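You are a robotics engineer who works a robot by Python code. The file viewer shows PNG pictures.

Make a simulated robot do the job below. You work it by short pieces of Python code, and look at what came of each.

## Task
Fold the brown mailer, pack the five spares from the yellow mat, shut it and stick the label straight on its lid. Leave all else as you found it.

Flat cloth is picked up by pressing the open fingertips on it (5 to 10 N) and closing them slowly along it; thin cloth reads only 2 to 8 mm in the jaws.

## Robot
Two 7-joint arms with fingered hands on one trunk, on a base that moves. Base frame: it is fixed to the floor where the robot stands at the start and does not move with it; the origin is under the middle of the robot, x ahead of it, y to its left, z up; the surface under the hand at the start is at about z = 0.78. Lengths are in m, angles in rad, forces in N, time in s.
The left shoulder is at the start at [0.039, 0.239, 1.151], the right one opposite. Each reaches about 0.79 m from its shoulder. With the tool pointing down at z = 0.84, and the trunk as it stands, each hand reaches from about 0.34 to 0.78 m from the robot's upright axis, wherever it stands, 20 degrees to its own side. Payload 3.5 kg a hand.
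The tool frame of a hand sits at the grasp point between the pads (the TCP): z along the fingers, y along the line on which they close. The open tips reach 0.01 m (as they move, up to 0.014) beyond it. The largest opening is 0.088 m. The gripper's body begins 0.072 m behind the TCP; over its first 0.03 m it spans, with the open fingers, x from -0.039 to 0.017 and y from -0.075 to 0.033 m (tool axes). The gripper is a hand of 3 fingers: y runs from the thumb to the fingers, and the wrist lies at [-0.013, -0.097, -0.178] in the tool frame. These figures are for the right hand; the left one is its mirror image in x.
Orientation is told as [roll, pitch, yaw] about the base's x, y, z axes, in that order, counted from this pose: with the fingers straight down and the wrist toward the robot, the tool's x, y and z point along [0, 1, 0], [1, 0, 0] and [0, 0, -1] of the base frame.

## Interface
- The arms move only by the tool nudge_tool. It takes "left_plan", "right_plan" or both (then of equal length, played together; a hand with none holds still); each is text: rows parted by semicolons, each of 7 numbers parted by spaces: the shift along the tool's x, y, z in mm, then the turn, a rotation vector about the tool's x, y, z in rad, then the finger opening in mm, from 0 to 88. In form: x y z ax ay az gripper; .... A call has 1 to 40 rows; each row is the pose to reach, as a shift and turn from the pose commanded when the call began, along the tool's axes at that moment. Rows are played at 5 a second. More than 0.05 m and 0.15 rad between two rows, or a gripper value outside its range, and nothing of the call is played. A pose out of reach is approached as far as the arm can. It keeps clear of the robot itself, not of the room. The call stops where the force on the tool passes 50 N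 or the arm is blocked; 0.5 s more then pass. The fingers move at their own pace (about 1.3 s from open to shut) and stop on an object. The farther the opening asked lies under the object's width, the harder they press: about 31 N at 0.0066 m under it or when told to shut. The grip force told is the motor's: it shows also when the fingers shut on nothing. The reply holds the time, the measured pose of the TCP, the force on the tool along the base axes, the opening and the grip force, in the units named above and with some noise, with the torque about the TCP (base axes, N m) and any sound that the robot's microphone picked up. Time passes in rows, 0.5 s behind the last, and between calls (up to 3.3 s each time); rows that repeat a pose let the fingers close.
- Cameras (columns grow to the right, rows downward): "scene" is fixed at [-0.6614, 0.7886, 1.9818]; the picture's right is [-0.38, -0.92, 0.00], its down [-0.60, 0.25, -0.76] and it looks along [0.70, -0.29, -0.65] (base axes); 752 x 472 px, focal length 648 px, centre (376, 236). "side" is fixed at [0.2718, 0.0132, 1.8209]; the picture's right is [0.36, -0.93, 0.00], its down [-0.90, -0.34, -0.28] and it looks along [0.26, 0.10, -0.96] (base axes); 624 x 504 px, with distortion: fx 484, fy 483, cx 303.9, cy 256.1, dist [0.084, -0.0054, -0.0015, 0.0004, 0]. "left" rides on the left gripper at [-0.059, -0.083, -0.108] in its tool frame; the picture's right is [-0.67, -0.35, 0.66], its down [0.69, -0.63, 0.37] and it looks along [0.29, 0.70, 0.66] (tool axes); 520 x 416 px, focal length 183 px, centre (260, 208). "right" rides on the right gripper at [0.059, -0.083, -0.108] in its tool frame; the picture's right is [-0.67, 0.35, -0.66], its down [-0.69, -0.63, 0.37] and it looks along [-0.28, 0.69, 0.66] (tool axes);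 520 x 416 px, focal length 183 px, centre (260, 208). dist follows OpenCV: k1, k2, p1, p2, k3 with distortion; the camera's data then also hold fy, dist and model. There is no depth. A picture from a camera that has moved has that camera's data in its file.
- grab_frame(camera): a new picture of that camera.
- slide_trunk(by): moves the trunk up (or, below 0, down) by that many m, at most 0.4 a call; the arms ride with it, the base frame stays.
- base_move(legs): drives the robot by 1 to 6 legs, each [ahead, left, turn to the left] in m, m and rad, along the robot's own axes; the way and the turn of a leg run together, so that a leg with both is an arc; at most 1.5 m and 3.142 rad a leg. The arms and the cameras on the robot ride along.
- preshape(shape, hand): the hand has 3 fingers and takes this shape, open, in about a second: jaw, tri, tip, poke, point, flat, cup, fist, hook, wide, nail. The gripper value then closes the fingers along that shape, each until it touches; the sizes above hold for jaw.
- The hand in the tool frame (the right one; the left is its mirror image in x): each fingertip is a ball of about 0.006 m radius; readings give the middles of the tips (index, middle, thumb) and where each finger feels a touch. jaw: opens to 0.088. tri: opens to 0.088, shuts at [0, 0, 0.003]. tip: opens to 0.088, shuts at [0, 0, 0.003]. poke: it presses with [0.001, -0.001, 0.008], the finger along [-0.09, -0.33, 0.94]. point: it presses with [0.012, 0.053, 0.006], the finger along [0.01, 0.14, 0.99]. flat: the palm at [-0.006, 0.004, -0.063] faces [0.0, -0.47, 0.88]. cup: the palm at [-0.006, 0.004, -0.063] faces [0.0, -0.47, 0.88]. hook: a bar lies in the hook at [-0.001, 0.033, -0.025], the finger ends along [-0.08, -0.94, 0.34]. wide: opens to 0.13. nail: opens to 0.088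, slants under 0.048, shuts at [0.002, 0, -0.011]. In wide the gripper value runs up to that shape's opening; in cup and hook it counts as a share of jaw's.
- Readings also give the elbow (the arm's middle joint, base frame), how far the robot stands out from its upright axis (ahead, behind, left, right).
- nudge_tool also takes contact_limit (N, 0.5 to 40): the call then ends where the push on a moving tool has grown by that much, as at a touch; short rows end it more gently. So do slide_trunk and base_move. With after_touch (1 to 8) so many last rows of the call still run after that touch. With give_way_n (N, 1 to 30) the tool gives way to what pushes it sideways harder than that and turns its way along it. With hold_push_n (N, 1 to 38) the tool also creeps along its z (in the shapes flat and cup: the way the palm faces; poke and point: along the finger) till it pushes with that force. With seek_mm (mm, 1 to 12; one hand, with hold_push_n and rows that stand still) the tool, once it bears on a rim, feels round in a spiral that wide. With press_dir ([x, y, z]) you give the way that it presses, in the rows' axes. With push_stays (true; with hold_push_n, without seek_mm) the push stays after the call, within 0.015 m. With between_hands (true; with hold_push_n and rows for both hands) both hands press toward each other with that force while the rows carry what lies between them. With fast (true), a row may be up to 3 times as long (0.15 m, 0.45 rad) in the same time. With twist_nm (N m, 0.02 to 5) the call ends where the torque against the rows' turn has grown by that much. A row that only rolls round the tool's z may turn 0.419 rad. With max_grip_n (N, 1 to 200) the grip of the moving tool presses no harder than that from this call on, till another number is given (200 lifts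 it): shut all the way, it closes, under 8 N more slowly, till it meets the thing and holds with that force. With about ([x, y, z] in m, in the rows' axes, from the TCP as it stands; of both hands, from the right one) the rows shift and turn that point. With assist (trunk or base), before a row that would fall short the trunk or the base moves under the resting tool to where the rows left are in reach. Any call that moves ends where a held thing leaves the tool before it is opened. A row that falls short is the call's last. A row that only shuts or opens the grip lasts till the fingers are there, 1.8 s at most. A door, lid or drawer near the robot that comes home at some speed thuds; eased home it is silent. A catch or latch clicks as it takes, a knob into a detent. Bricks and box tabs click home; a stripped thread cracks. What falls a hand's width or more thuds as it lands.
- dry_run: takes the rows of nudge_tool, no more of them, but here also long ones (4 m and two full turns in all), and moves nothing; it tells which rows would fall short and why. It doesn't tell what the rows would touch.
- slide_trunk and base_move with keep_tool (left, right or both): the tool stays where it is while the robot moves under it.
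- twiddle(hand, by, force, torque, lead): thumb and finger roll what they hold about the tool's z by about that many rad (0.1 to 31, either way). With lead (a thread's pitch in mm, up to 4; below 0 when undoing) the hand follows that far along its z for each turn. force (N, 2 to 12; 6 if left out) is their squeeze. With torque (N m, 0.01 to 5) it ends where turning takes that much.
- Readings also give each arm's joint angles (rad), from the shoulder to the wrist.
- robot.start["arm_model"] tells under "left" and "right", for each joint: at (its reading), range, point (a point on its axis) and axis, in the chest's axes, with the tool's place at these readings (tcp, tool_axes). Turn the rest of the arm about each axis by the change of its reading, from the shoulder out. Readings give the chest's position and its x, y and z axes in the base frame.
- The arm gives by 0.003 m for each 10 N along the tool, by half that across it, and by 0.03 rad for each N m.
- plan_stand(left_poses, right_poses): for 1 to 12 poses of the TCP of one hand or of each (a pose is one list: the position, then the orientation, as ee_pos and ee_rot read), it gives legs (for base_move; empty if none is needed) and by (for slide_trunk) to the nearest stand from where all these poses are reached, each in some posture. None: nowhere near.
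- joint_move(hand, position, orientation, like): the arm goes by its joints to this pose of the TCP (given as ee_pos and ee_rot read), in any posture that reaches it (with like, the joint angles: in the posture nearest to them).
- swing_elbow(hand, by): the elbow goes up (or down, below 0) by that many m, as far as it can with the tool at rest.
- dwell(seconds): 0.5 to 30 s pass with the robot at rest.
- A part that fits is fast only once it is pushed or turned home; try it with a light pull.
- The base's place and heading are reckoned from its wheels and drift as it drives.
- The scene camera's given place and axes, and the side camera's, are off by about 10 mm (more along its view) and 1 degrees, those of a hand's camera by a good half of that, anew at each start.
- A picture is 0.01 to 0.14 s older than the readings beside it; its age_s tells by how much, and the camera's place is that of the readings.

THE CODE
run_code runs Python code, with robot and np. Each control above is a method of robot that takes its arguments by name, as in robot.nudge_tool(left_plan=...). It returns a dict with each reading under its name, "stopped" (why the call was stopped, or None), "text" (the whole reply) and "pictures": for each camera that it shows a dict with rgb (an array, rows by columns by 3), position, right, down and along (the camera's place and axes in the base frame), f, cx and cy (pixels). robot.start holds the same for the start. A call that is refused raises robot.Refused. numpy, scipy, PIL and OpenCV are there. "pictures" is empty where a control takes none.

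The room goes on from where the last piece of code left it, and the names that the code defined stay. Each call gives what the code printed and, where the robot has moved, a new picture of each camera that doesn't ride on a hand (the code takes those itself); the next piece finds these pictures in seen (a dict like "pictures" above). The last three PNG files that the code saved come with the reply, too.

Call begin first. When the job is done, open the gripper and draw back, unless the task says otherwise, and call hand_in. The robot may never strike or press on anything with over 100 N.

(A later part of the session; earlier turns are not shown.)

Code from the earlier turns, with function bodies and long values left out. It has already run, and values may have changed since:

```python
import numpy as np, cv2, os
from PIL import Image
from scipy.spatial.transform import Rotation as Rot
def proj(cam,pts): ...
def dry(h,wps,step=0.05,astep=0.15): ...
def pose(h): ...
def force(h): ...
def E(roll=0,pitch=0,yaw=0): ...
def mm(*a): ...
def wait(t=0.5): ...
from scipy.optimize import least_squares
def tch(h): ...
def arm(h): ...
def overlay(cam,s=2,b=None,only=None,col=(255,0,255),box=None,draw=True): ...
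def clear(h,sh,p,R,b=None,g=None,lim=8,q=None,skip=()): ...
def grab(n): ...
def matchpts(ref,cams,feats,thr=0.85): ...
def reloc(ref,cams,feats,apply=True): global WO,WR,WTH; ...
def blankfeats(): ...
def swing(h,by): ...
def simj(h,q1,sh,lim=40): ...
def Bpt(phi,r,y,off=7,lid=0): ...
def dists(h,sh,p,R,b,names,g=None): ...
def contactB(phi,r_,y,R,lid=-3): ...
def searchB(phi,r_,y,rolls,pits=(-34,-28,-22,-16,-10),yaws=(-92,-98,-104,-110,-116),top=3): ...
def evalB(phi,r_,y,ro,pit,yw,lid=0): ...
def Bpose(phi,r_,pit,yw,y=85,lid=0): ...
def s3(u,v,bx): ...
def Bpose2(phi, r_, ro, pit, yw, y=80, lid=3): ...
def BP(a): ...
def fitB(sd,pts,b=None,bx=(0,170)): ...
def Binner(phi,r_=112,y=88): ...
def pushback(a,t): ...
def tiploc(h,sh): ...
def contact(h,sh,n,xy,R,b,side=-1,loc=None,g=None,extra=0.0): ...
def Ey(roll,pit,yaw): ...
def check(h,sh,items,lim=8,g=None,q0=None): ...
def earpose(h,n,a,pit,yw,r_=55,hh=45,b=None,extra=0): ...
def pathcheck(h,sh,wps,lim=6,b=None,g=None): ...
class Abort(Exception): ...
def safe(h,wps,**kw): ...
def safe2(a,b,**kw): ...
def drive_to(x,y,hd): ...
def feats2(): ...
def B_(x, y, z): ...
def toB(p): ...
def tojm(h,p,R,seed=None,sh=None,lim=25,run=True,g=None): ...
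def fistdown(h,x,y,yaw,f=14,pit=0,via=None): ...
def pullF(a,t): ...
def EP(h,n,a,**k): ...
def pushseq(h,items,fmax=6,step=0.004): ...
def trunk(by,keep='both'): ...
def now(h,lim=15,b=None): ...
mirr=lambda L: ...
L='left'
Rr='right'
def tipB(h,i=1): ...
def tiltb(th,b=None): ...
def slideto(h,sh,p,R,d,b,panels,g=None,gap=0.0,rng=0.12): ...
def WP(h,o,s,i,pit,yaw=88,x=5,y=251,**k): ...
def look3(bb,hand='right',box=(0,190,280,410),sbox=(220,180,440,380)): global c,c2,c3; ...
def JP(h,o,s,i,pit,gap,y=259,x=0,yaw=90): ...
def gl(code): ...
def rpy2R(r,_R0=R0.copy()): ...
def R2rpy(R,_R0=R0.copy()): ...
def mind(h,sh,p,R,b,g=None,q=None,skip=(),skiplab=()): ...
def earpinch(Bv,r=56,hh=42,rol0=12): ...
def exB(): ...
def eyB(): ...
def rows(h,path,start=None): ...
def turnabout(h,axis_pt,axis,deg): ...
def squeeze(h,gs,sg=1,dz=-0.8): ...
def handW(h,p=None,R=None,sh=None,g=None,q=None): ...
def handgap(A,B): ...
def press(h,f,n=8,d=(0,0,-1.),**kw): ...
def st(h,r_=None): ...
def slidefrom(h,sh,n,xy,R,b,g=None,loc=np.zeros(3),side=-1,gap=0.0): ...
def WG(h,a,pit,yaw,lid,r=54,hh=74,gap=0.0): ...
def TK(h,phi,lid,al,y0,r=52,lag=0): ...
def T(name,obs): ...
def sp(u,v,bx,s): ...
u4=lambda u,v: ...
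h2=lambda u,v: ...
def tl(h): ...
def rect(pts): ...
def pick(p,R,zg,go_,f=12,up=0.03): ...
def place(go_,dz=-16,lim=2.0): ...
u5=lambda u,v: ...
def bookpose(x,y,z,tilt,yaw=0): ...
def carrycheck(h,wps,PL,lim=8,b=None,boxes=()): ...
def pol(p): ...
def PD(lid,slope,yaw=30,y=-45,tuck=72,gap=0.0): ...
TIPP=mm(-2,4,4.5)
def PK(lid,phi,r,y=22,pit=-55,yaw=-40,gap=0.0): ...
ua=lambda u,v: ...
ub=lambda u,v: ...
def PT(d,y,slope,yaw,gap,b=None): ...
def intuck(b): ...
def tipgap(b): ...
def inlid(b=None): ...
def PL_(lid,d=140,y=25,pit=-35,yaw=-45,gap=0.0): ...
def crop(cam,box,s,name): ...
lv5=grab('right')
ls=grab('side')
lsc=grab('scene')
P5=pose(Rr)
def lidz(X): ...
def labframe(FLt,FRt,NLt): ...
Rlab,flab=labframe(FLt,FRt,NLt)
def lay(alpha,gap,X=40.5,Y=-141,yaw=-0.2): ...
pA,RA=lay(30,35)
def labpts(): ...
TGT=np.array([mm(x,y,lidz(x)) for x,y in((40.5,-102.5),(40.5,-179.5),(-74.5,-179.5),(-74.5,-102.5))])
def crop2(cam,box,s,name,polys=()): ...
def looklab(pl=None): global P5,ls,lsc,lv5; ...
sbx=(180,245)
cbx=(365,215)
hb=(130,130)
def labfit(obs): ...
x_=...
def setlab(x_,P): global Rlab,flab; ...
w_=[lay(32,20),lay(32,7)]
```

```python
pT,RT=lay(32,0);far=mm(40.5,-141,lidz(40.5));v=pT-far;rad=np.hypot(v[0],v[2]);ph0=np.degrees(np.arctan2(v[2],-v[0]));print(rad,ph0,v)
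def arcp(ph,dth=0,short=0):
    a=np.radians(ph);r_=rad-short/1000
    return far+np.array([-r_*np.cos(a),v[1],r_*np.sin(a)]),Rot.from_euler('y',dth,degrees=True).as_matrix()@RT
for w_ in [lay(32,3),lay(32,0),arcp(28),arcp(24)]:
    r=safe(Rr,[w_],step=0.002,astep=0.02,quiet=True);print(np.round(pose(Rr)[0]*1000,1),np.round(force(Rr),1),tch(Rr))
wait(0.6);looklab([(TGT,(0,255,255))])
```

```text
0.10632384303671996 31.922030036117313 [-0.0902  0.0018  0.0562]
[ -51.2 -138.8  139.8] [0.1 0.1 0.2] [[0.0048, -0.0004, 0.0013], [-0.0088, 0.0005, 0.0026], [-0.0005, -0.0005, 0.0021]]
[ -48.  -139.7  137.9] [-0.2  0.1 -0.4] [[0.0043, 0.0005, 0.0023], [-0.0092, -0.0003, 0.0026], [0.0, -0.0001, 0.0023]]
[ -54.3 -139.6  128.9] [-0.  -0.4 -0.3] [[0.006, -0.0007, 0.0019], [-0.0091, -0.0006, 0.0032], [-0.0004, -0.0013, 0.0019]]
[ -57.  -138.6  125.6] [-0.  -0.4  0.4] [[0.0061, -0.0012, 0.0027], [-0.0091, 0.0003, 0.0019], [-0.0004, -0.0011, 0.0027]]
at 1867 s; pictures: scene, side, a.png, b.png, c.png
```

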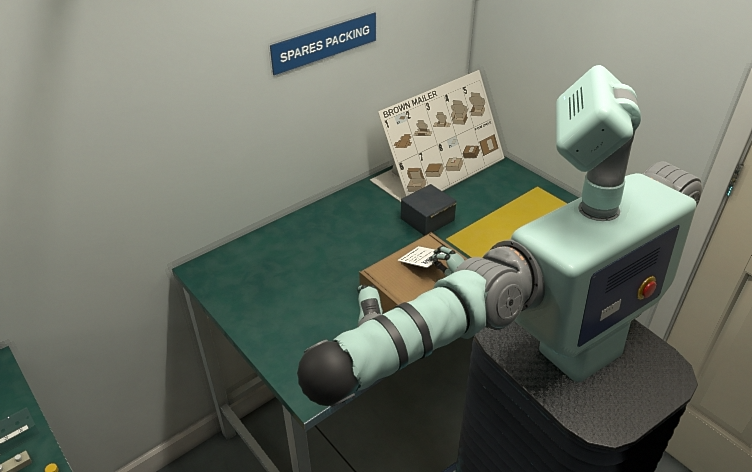

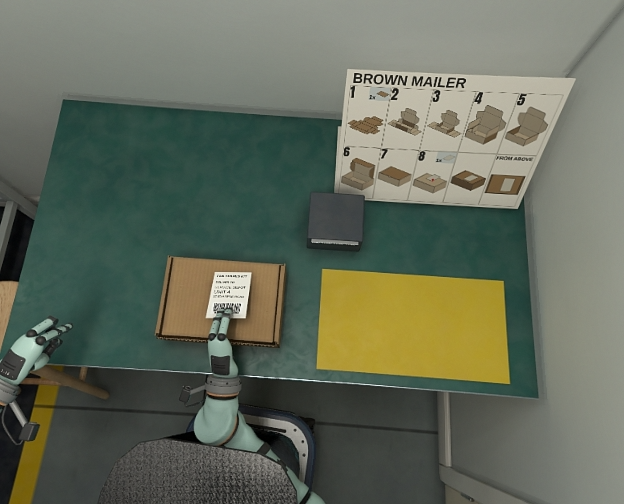

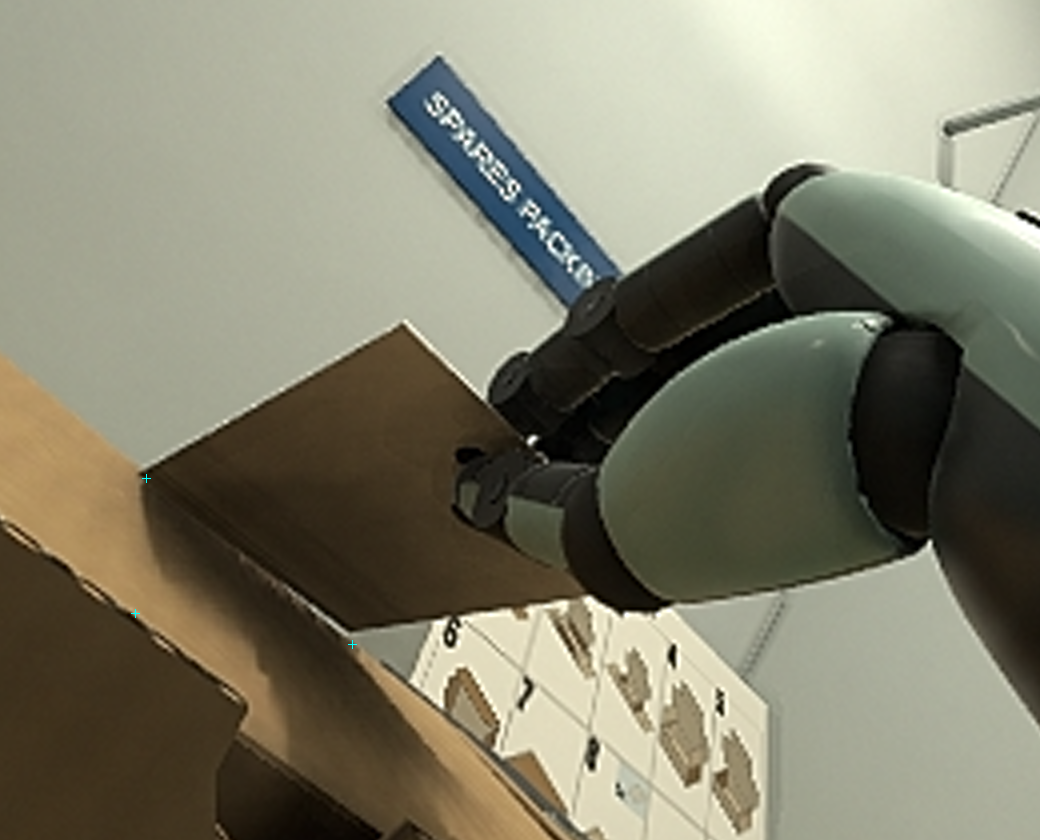

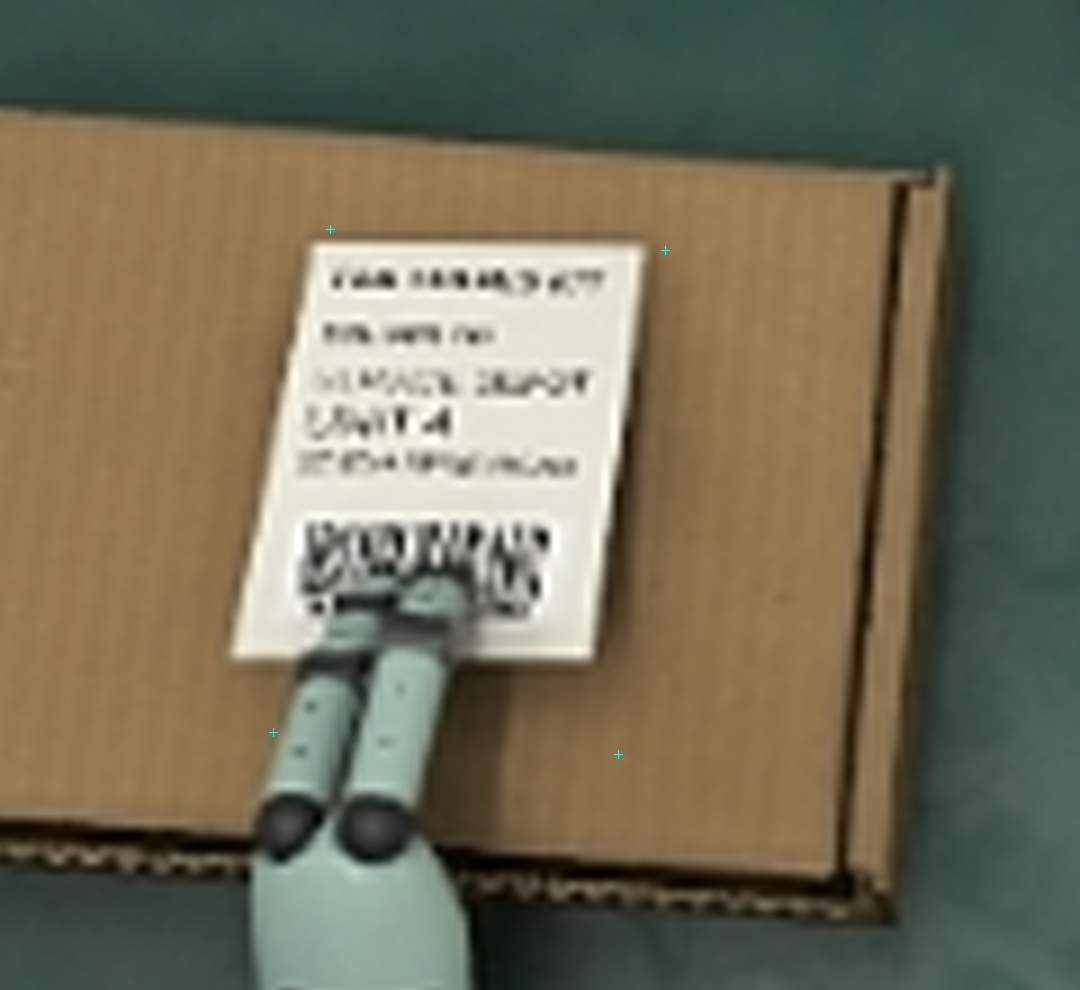

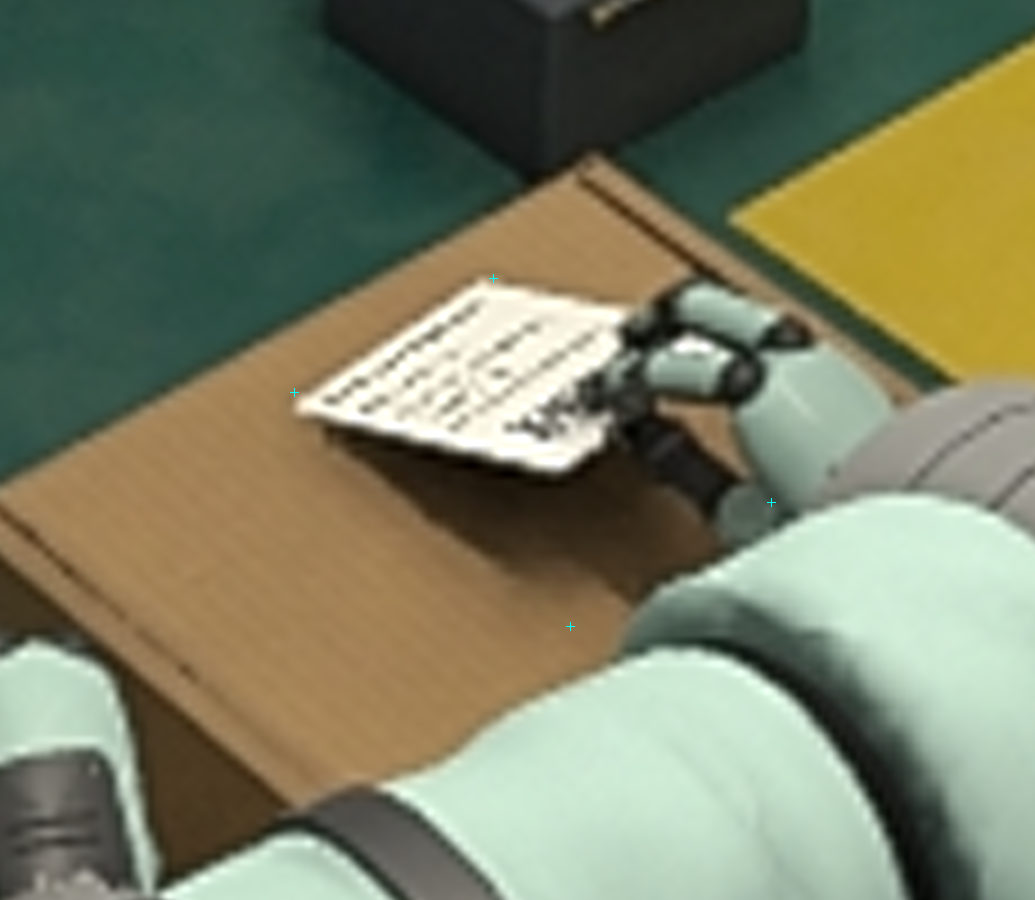

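```python
x_=labfit([(ls,'FL',sp(313,241,sbx,9),1),(ls,'FR',sp(646,245,sbx,9),1),(ls,'NR',sp(594,661,sbx,9),1),(ls,'NL',sp(231,659,sbx,9),1),
 (lsc,'FL',sp(293,408,cbx,9),1),(lsc,'FR',sp(486,280,cbx,9),1),(lsc,'NL',sp(560,475,cbx,9),1),
 (lv5,'FL',sp(140,474,hb,4),.3),(lv5,'FR',sp(349,632,hb,4),.3),(lv5,'NL',sp(403,322,hb,4),.3)])
def correct(x_,P,X=40.5,Y=-141,yaw=-0.2,droll=0,k=1.0):
    Rz=Rot.from_euler('z',k*(yaw-x_[5]),degrees=True).as_matrix();f=x_[:3]/1000
    Rw=Rot.from_euler('xyz',x_[3:],degrees=True).as_matrix();Rx=Rot.from_rotvec(Rw[:,0]*np.radians(droll)).as_matrix()
    ft=np.array([X/1000,Y/1000,f[2]]);return f+k*(ft-f)+Rz@Rx@(P[0]-f),Rz@Rx@P[1]
w_=correct(x_,P5);print(np.round(w_[0]*1000,1),np.round(P5[0]*1000,1))
r=safe(Rr,[w_],step=0.001,astep=0.008);wait(0.6);looklab([(TGT,(0,255,255))])
```

```text
far mid [  38.8 -137.4   81.5] roll,slope,yaw [-2.1 24.6  2. ] res [ 0.1  0.3  0.1  0.1 -0.1  0.2  0.1  0.1  0.  -0.3 -0.3 -0.2  0.2 -0.7 -0.5 -0.1 -0.1 -0.1 -0.6 -0.1]
[ -55.3 -138.7  125.7] [ -57.  -138.7  125.7]
right p [ -54.  -139.5  125.2] rpy [ -4.4 -67.4   1.7] F [-0.2  0.4  0. ] w 0.0 gf 8.1
at 1869 s; pictures: scene, side, a.png, b.png, c.png
```

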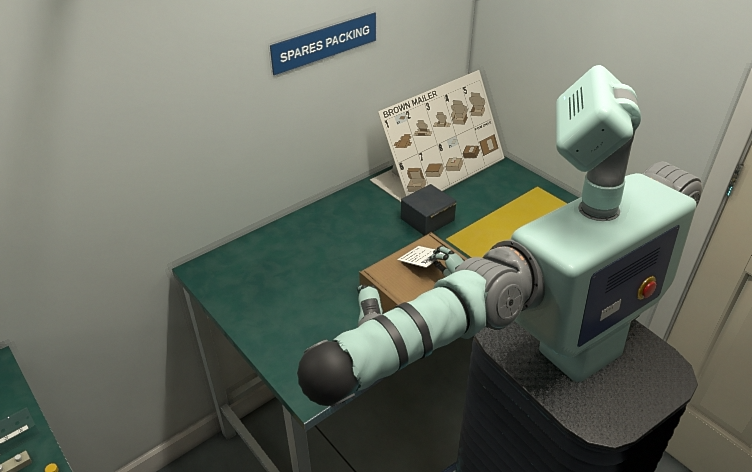

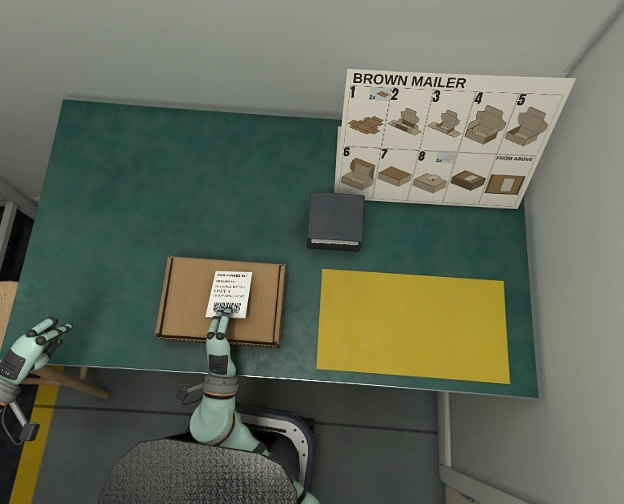

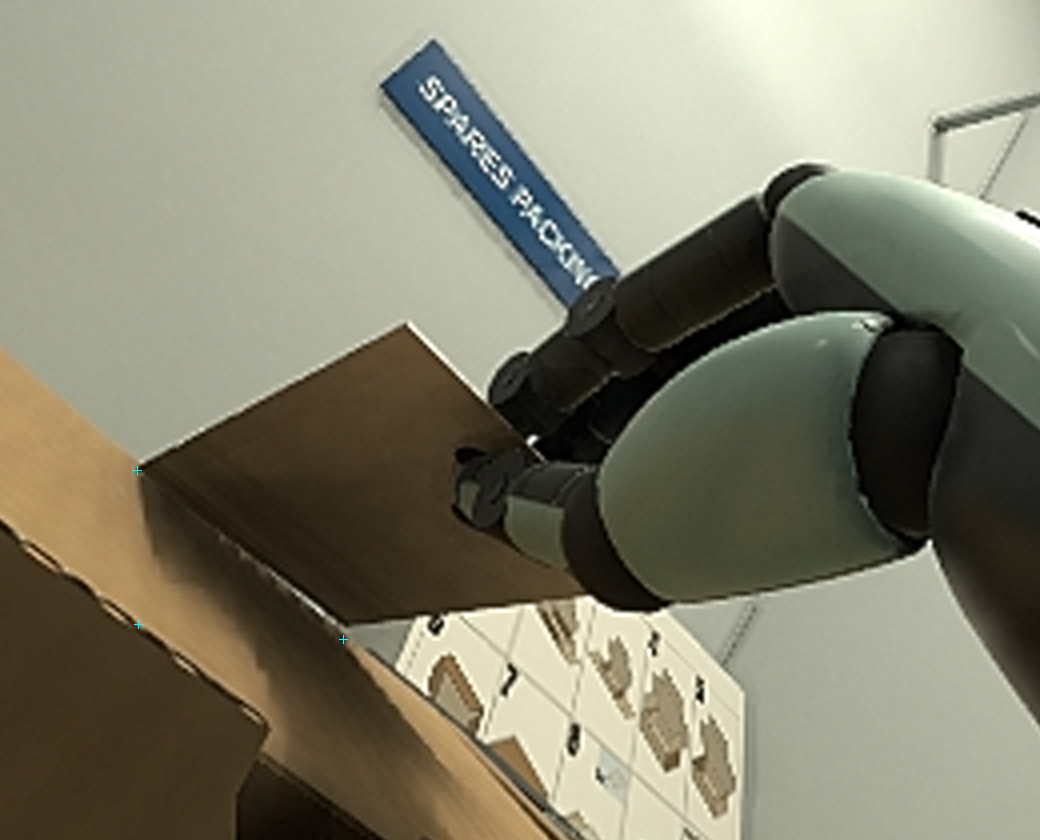

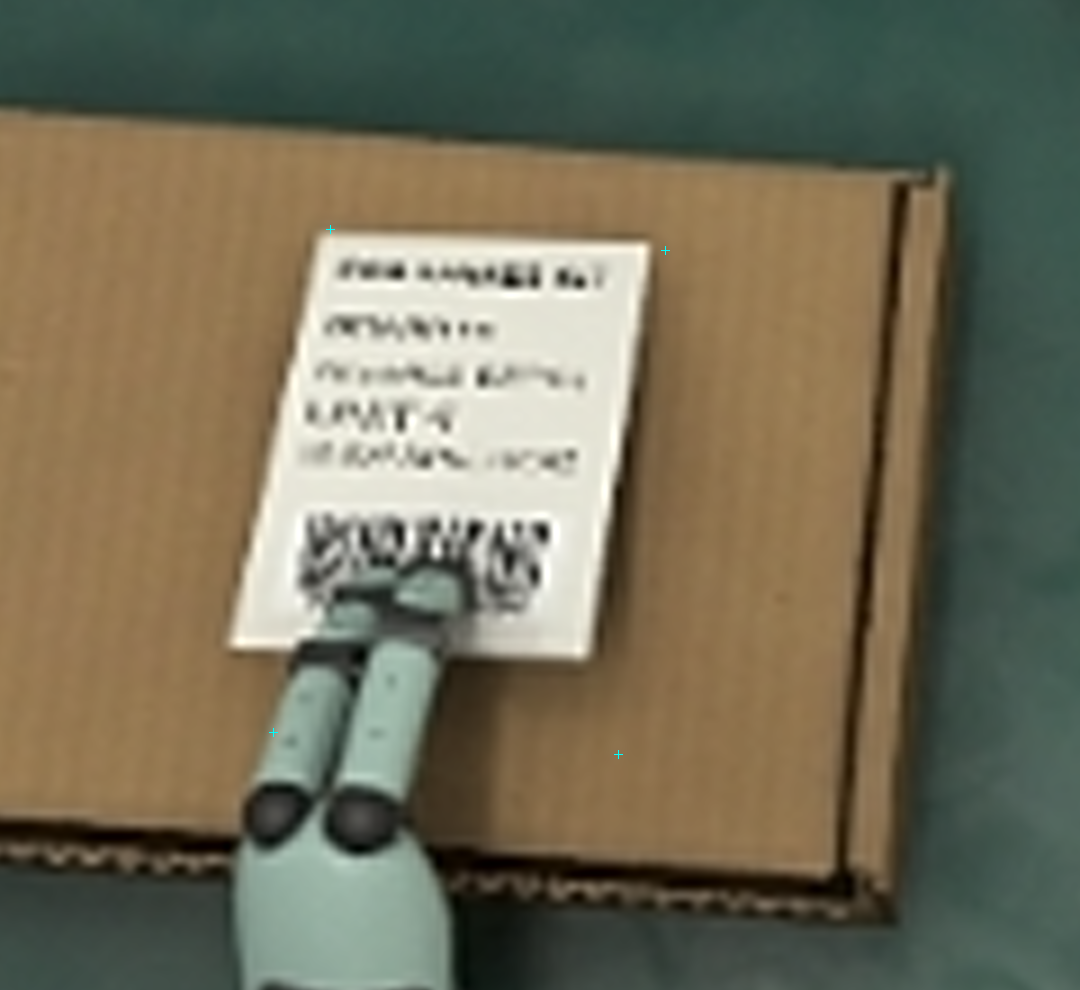

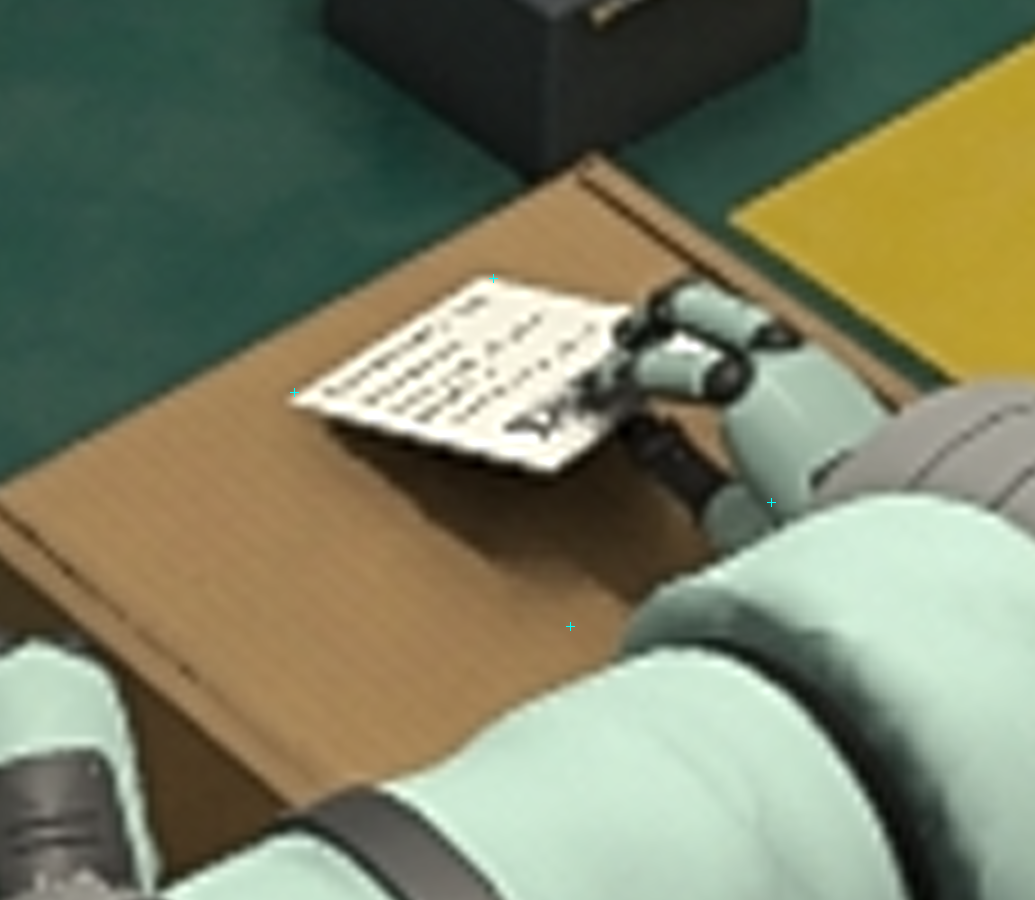

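```python
from scipy.ndimage import map_coordinates
def edgeobs(cam,A,B,inside,n=14,t0=0.1,t1=0.9,w=3.0):
    im=cam['rgb'][:,:,2].astype(float);out=[]
    a,b_,ci=proj(cam,np.array([A,B,inside]));d=(b_-a)/np.linalg.norm(b_-a);nn=np.array([-d[1],d[0]])
    if (ci-a)@nn>0: nn=-nn
    for t in np.linspace(t0,t1,n):
        q=proj(cam,[A+(B-A)*t])[0];s=np.arange(-w,w+.01,0.1);v=map_coordinates(im,[q[1]+s*nn[1],q[0]+s*nn[0]],order=1)
        hi=v[:len(v)//2+10].max();lo=v[-8:].mean()
        if hi<170 or hi-lo<80: continue
        m=(hi+lo)/2;i=np.where(v>m)[0].max()
        if i>=len(v)-2: continue
        out.append((t,q+nn*(s[i]+0.1*(v[i]-m)/(v[i]-v[i+1])),nn))
    return out
def autofit(x0,cams,flat=False,edges=('far','left','right','near'),show=True):
    x=np.r_[x0[:6],0.0,76.5,114.5]
    def cor(x):
        Rw=Rot.from_euler('xyz',x[3:6],degrees=True).as_matrix()
        return [x[:3]/1000+Rw@mm(a,b_,0) for a,b_ in((0,x[7]/2),(0,-x[7]/2),(-x[8],-x[7]/2),(-x[8],x[7]/2))]
    EI={'far':(0,1),'right':(1,2),'near':(2,3),'left':(3,0)}
    for it in range(3):
        C=cor(x);obs=[]
        for cam in cams:
            for e in edges:
                i,j=EI[e]
                obs+=[(cam,i,j)+o for o in edgeobs(cam,C[i],C[j],np.mean(C,0))]
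        def f(x):
            C=cor(x);r=[(proj(cam,[C[i]+(C[j]-C[i])*t])[0]-q)@nn for cam,i,j,t,q,nn in obs]
            r+=[x[6],(x[7]-76.5)*0.3,(x[8]-114.5)*0.3]
            if flat: r+=[3*(x[2]-lidz(x[0])),3*x[3],3*(x[4]+3)]
            return np.array(r)
        s=least_squares(f,x,loss='soft_l1',f_scale=0.2);x=s.x
    if show: print('far mid',np.round(x[:3],1),'roll,slope,yaw',np.round(x[3:6],2),'size',np.round(x[7:],1),'n',len(obs),'mad',np.round(np.median(np.abs(s.fun)),2))
    return x[:6]
x_=autofit(x_+np.array([1.5,-1,0,0,0,-0.5]),[ls,lsc])
w_=correct(x_,P5,droll=-x_[3]);w_=(w_[0]+mm(0,0,-1),w_[1]);print(np.round(w_[0]*1000,1),np.round(P5[0]*1000,1))
r=safe(Rr,[w_],step=0.001,astep=0.008);wait(0.6);looklab([(TGT,(0,255,255))]);x_=autofit(x_,[ls,lsc])
```

```text
far mid [  40.7 -138.2   80.8] roll,slope,yaw [-2.42 24.09  0.52] size [ 76.4 113.7] n 89 mad 0.07
[ -54.3 -141.1  124. ] [ -54.1 -139.4  125. ]
right p [ -54.8 -138.5  123.2] rpy [  1.1 -67.2  -5. ] F [-0.  -0.5  0.9] w 0.0001 gf 8.2
far mid [  40.9 -139.8   79.5] roll,slope,yaw [-0.52 23.9   0.39] size [ 76.3 113.8] n 89 mad 0.07
at 1871 s; pictures: scene, side, a.png, b.png, c.png
```

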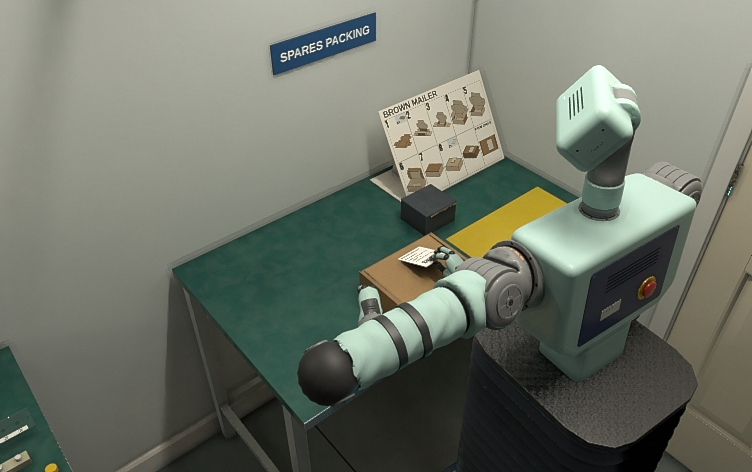

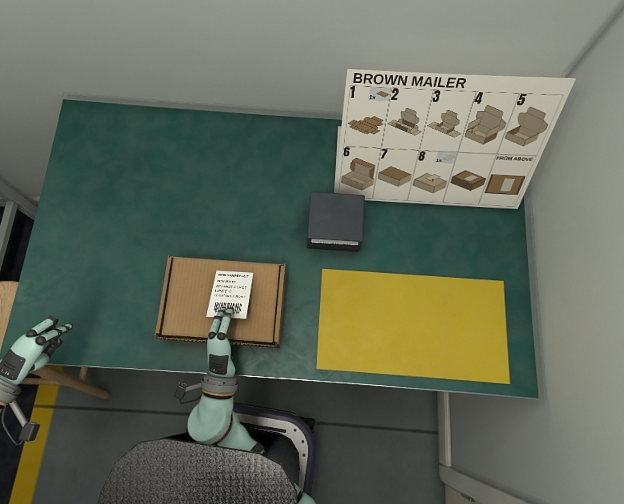

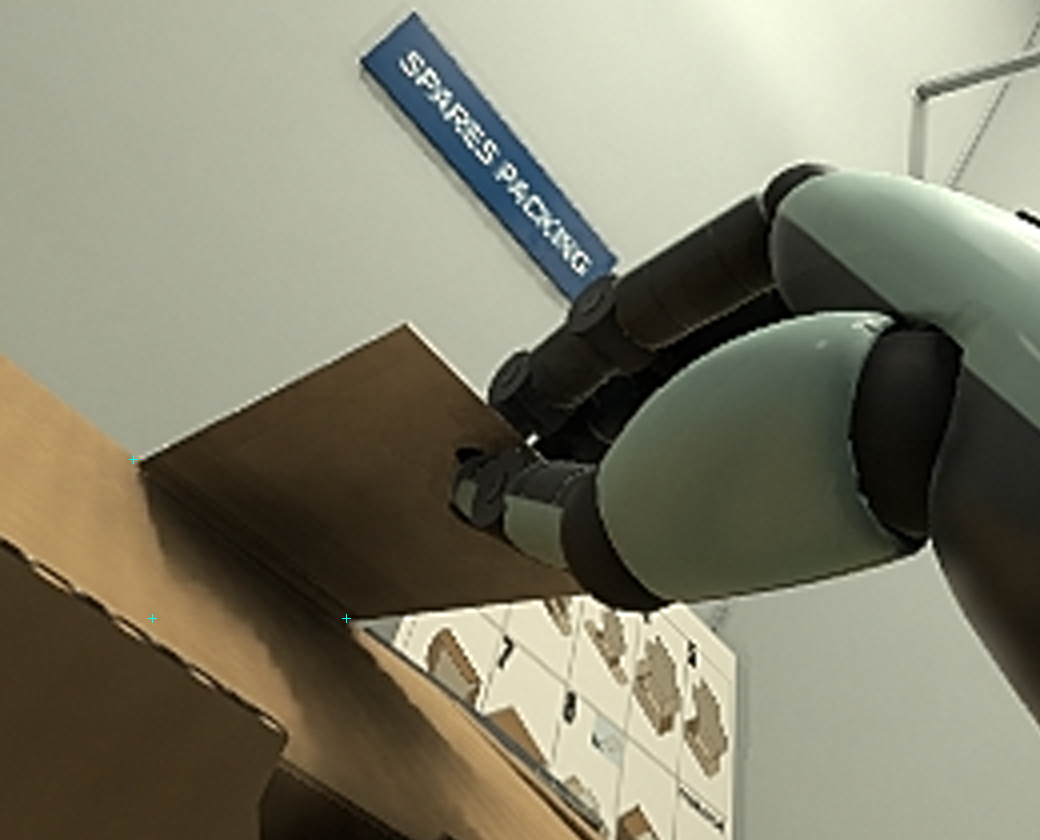

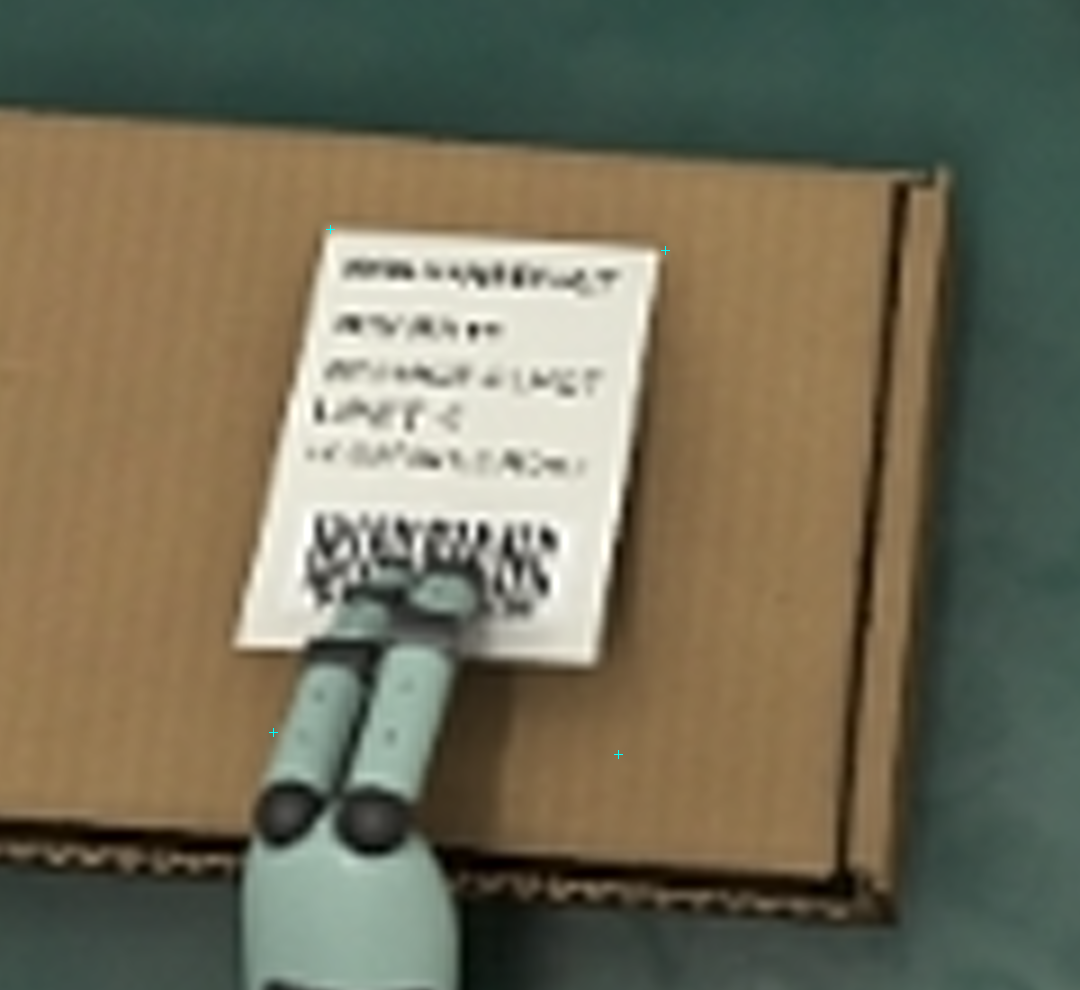

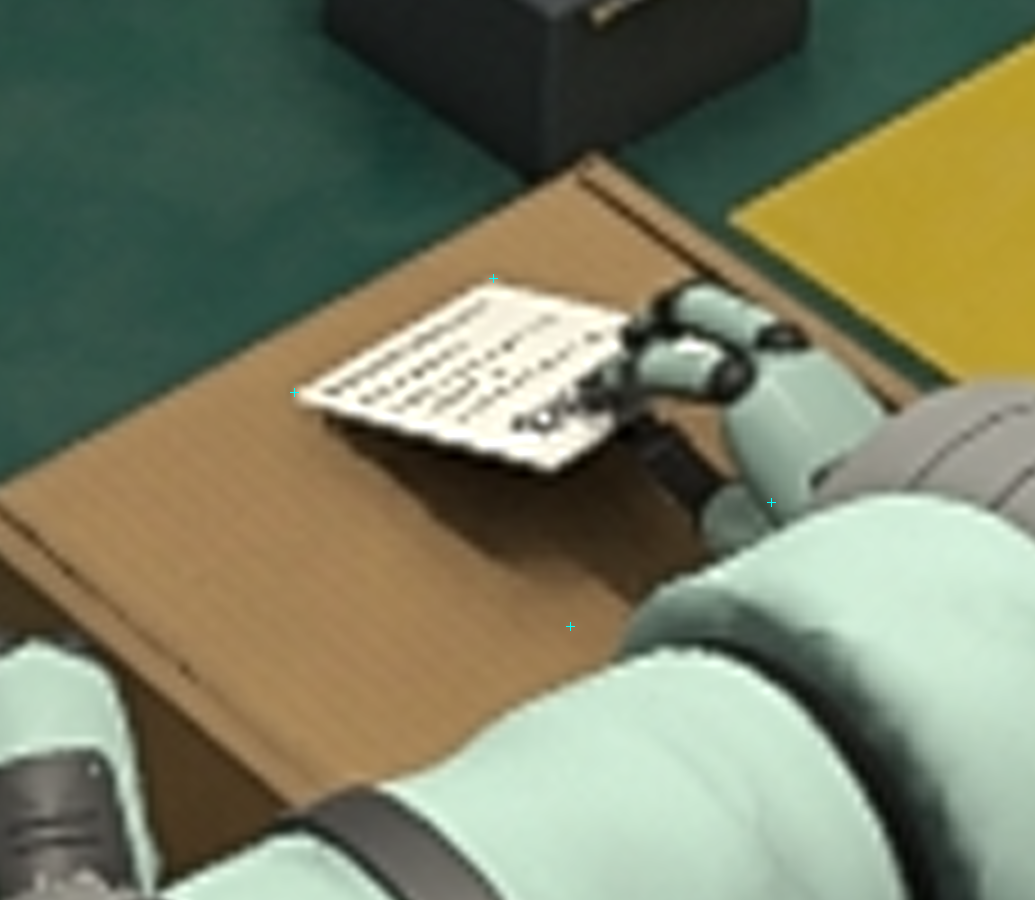

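```python
def lowerto(al,dth=0,k=0.8):
    global x_
    p,R=correct(x_,P5,k=k);f=mm(40.5,-141,x_[2])
    p=f+Rot.from_euler('y',al-x_[4],degrees=True).as_matrix()@(p-f);R=Rot.from_euler('y',dth,degrees=True).as_matrix()@R
    print('clear',clear(Rr,'jaw',p,R,g=0,lim=12))
    r=safe(Rr,[(p,R)],step=0.0015,astep=0.01);wait(0.6);looklab([(TGT,(0,255,255))])
    x0=x_.copy();x0[4]=al;x_=autofit(x0,[ls,lsc]);print(tl(Rr).ravel(),tch(Rr))
lowerto(19,1);lowerto(14.5,1)
```

```text
clear 
right p [ -59.2 -139.3  114.8] rpy [  2.2 -66.4  -6.9] F [-0.1  0.6  0.4] w 0.0 gf 8.1
far mid [  39.4 -141.8   79.8] roll,slope,yaw [ 0.08 19.34 -0.93] size [ 76.3 113.9] n 89 mad 0.06
[ 4.9  2.8  2.9 -8.9  3.9  3.2  0.8 -5.1  2.5] [[0.0044, -0.0006, 0.002], [-0.0087, -0.0002, 0.0036], [0.001, -0.0011, 0.0005]]
clear 
right p [ -61.7 -141.2  108.2] rpy [  1.3 -65.6  -5.6] F [ 0.3 -0.1 -1. ] w 0.0 gf 7.8
far mid [  40.7 -144.3   79.6] roll,slope,yaw [-0.51 14.33 -1.3 ] size [ 76.4 114. ] n 90 mad 0.07
[ 4.9  2.8  2.9 -8.9  3.9  3.2  0.5 -5.2  2.2] [[0.0051, 0.0001, 0.0033], [-0.0086, 0.001, 0.0036], [-0.0005, -0.001, 0.0006]]
at 1876 s; pictures: scene, side, a.png, b.png, c.png
```

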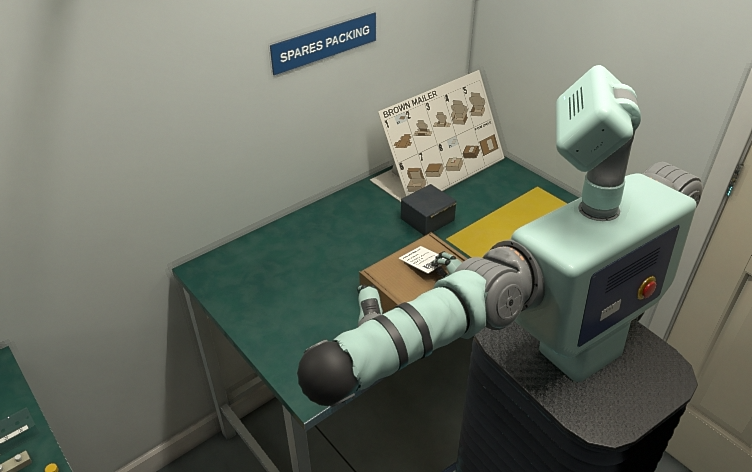

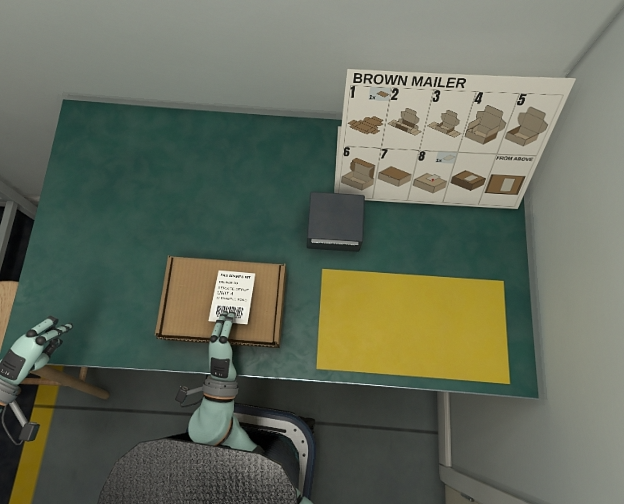

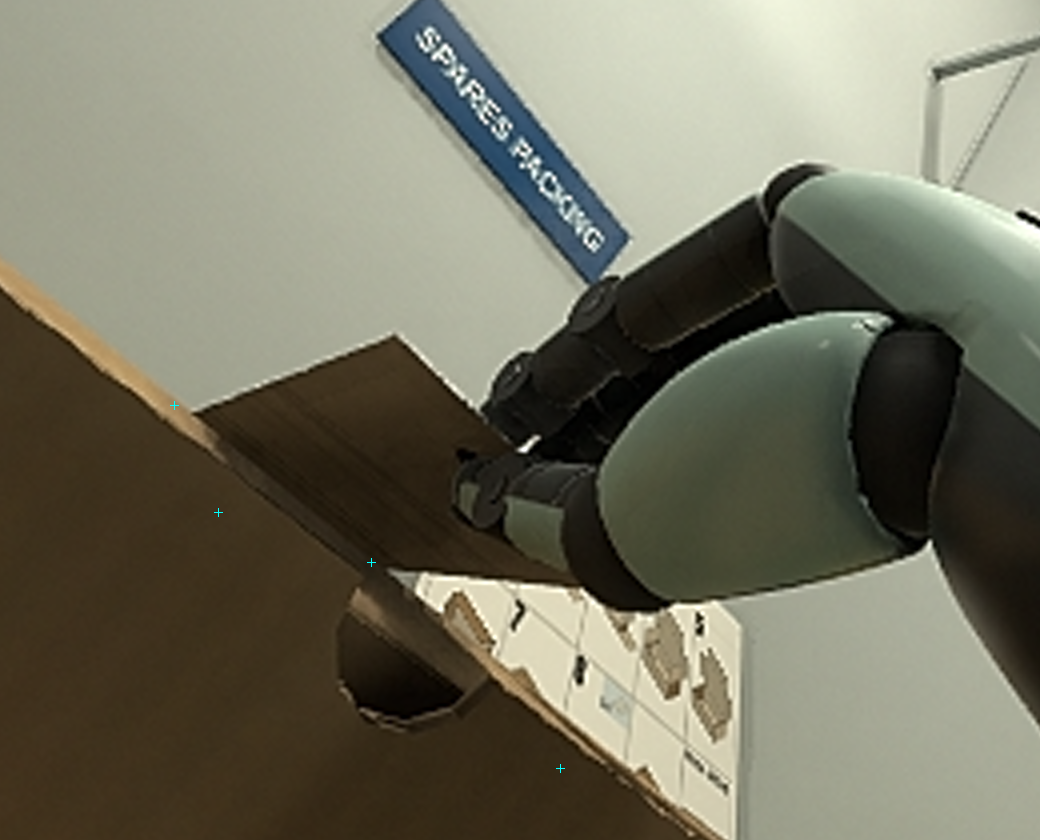

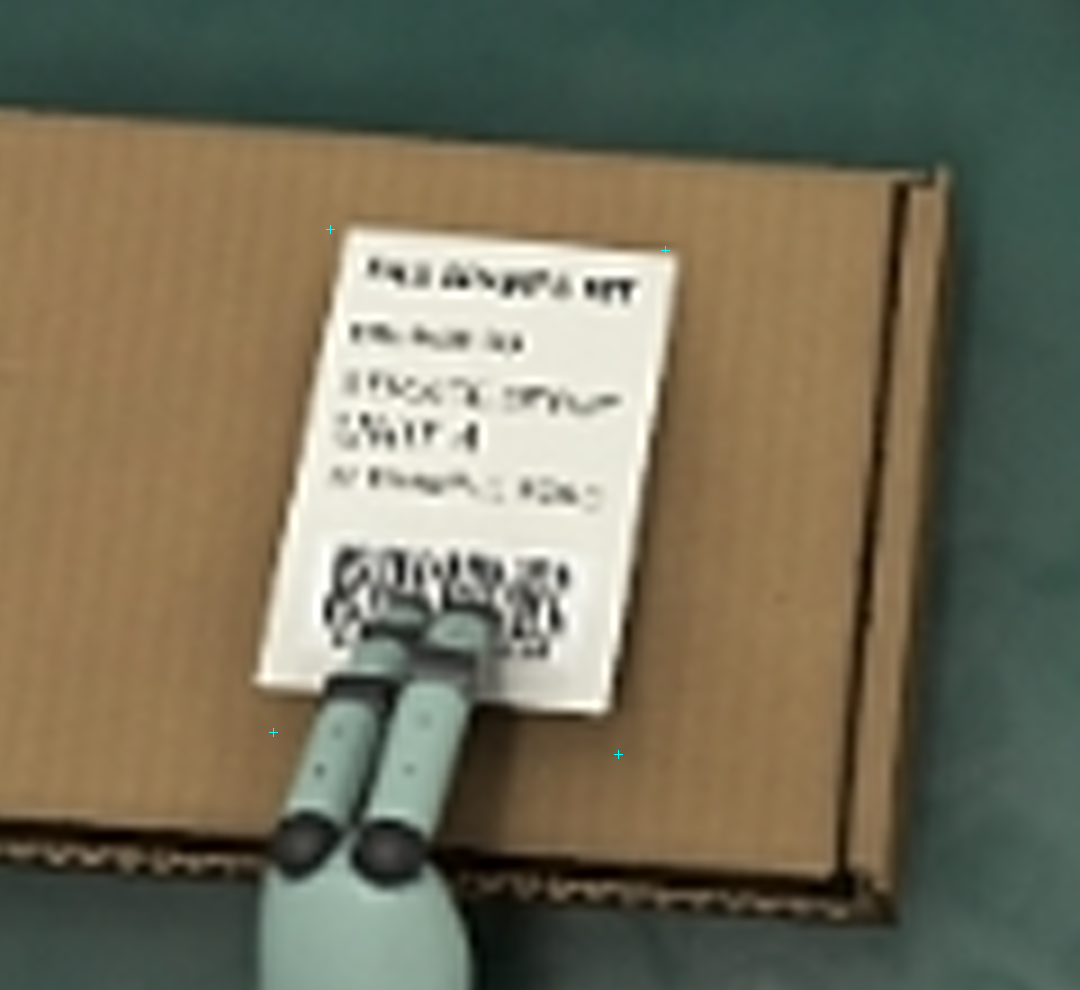

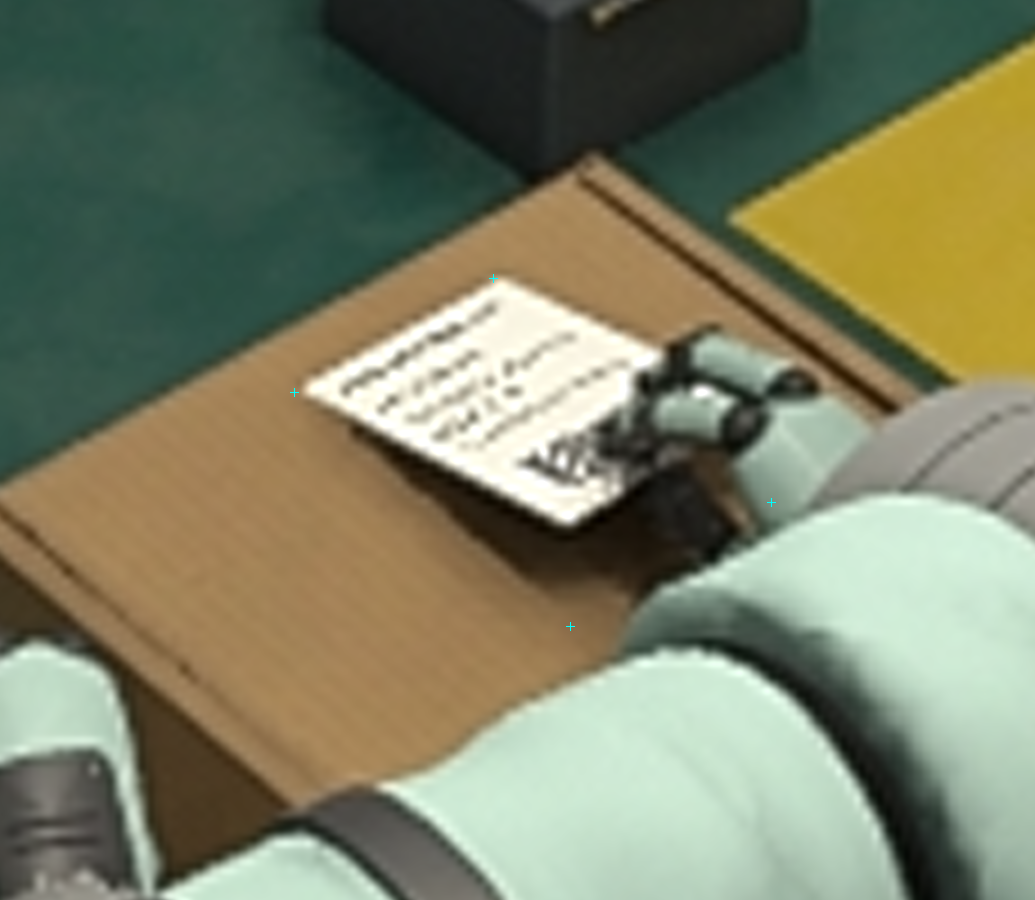

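```python
lowerto(10.5,3,k=1.0)
def PF(X,Y,gap,pit=-22,yaw=-70):
    R=E(0,pit,yaw);return mm(X,Y,lidz(X)+7.0+gap)-R@TIPP,R
wl=[(mm(-20,20,190),E(0,-35,-55)),PF(26,-141,60),PF(26,-141,14)]
print(dry(L,wl+[PF(26,-141,0)])[:200],pathcheck(L,'poke',wl,lim=8))
for w_ in wl+[PF(26,-141,0)]: print(handgap(handW(L,w_[0],w_[1],'poke'),handW(Rr)))
print(TIPP)
```

```text
clear thumb1~F:9 thumb1~lid:10 thumb2~lid:10
right p [ -62.5 -139.8  101.4] rpy [  1.5 -62.3  -4.3] F [0.5 0.5 0.3] w 0.0 gf 8.1
far mid [  40.1 -143.7   79.6] roll,slope,yaw [-0.28 10.08 -1.99] size [ 76.3 113.8] n 88 mad 0.06
[ 4.9  2.8  2.9 -8.9  3.9  3.2  0.5 -5.2  2.2] [[0.0049, -0.0003, 0.004], [-0.0089, 0.0005, 0.0043], [-0.0009, -0.002, 0.0005]]
every row is in reach
left fingertips at the last pose, as now bent (base frame): [[0.449, 0.234, 0.868], [0.443, 0.256, 0.906], [0.436, 0.246, 0.902]] 0
(157, 'index2', 'index0')
(77, 'thumb1', 'index1')
(59, 'thumb1', 'index2')
(58, 'thumb1', 'index2')
[-0.002   0.004   0.0045]
at 1878 s; pictures: scene, side, a.png, b.png, c.png
```

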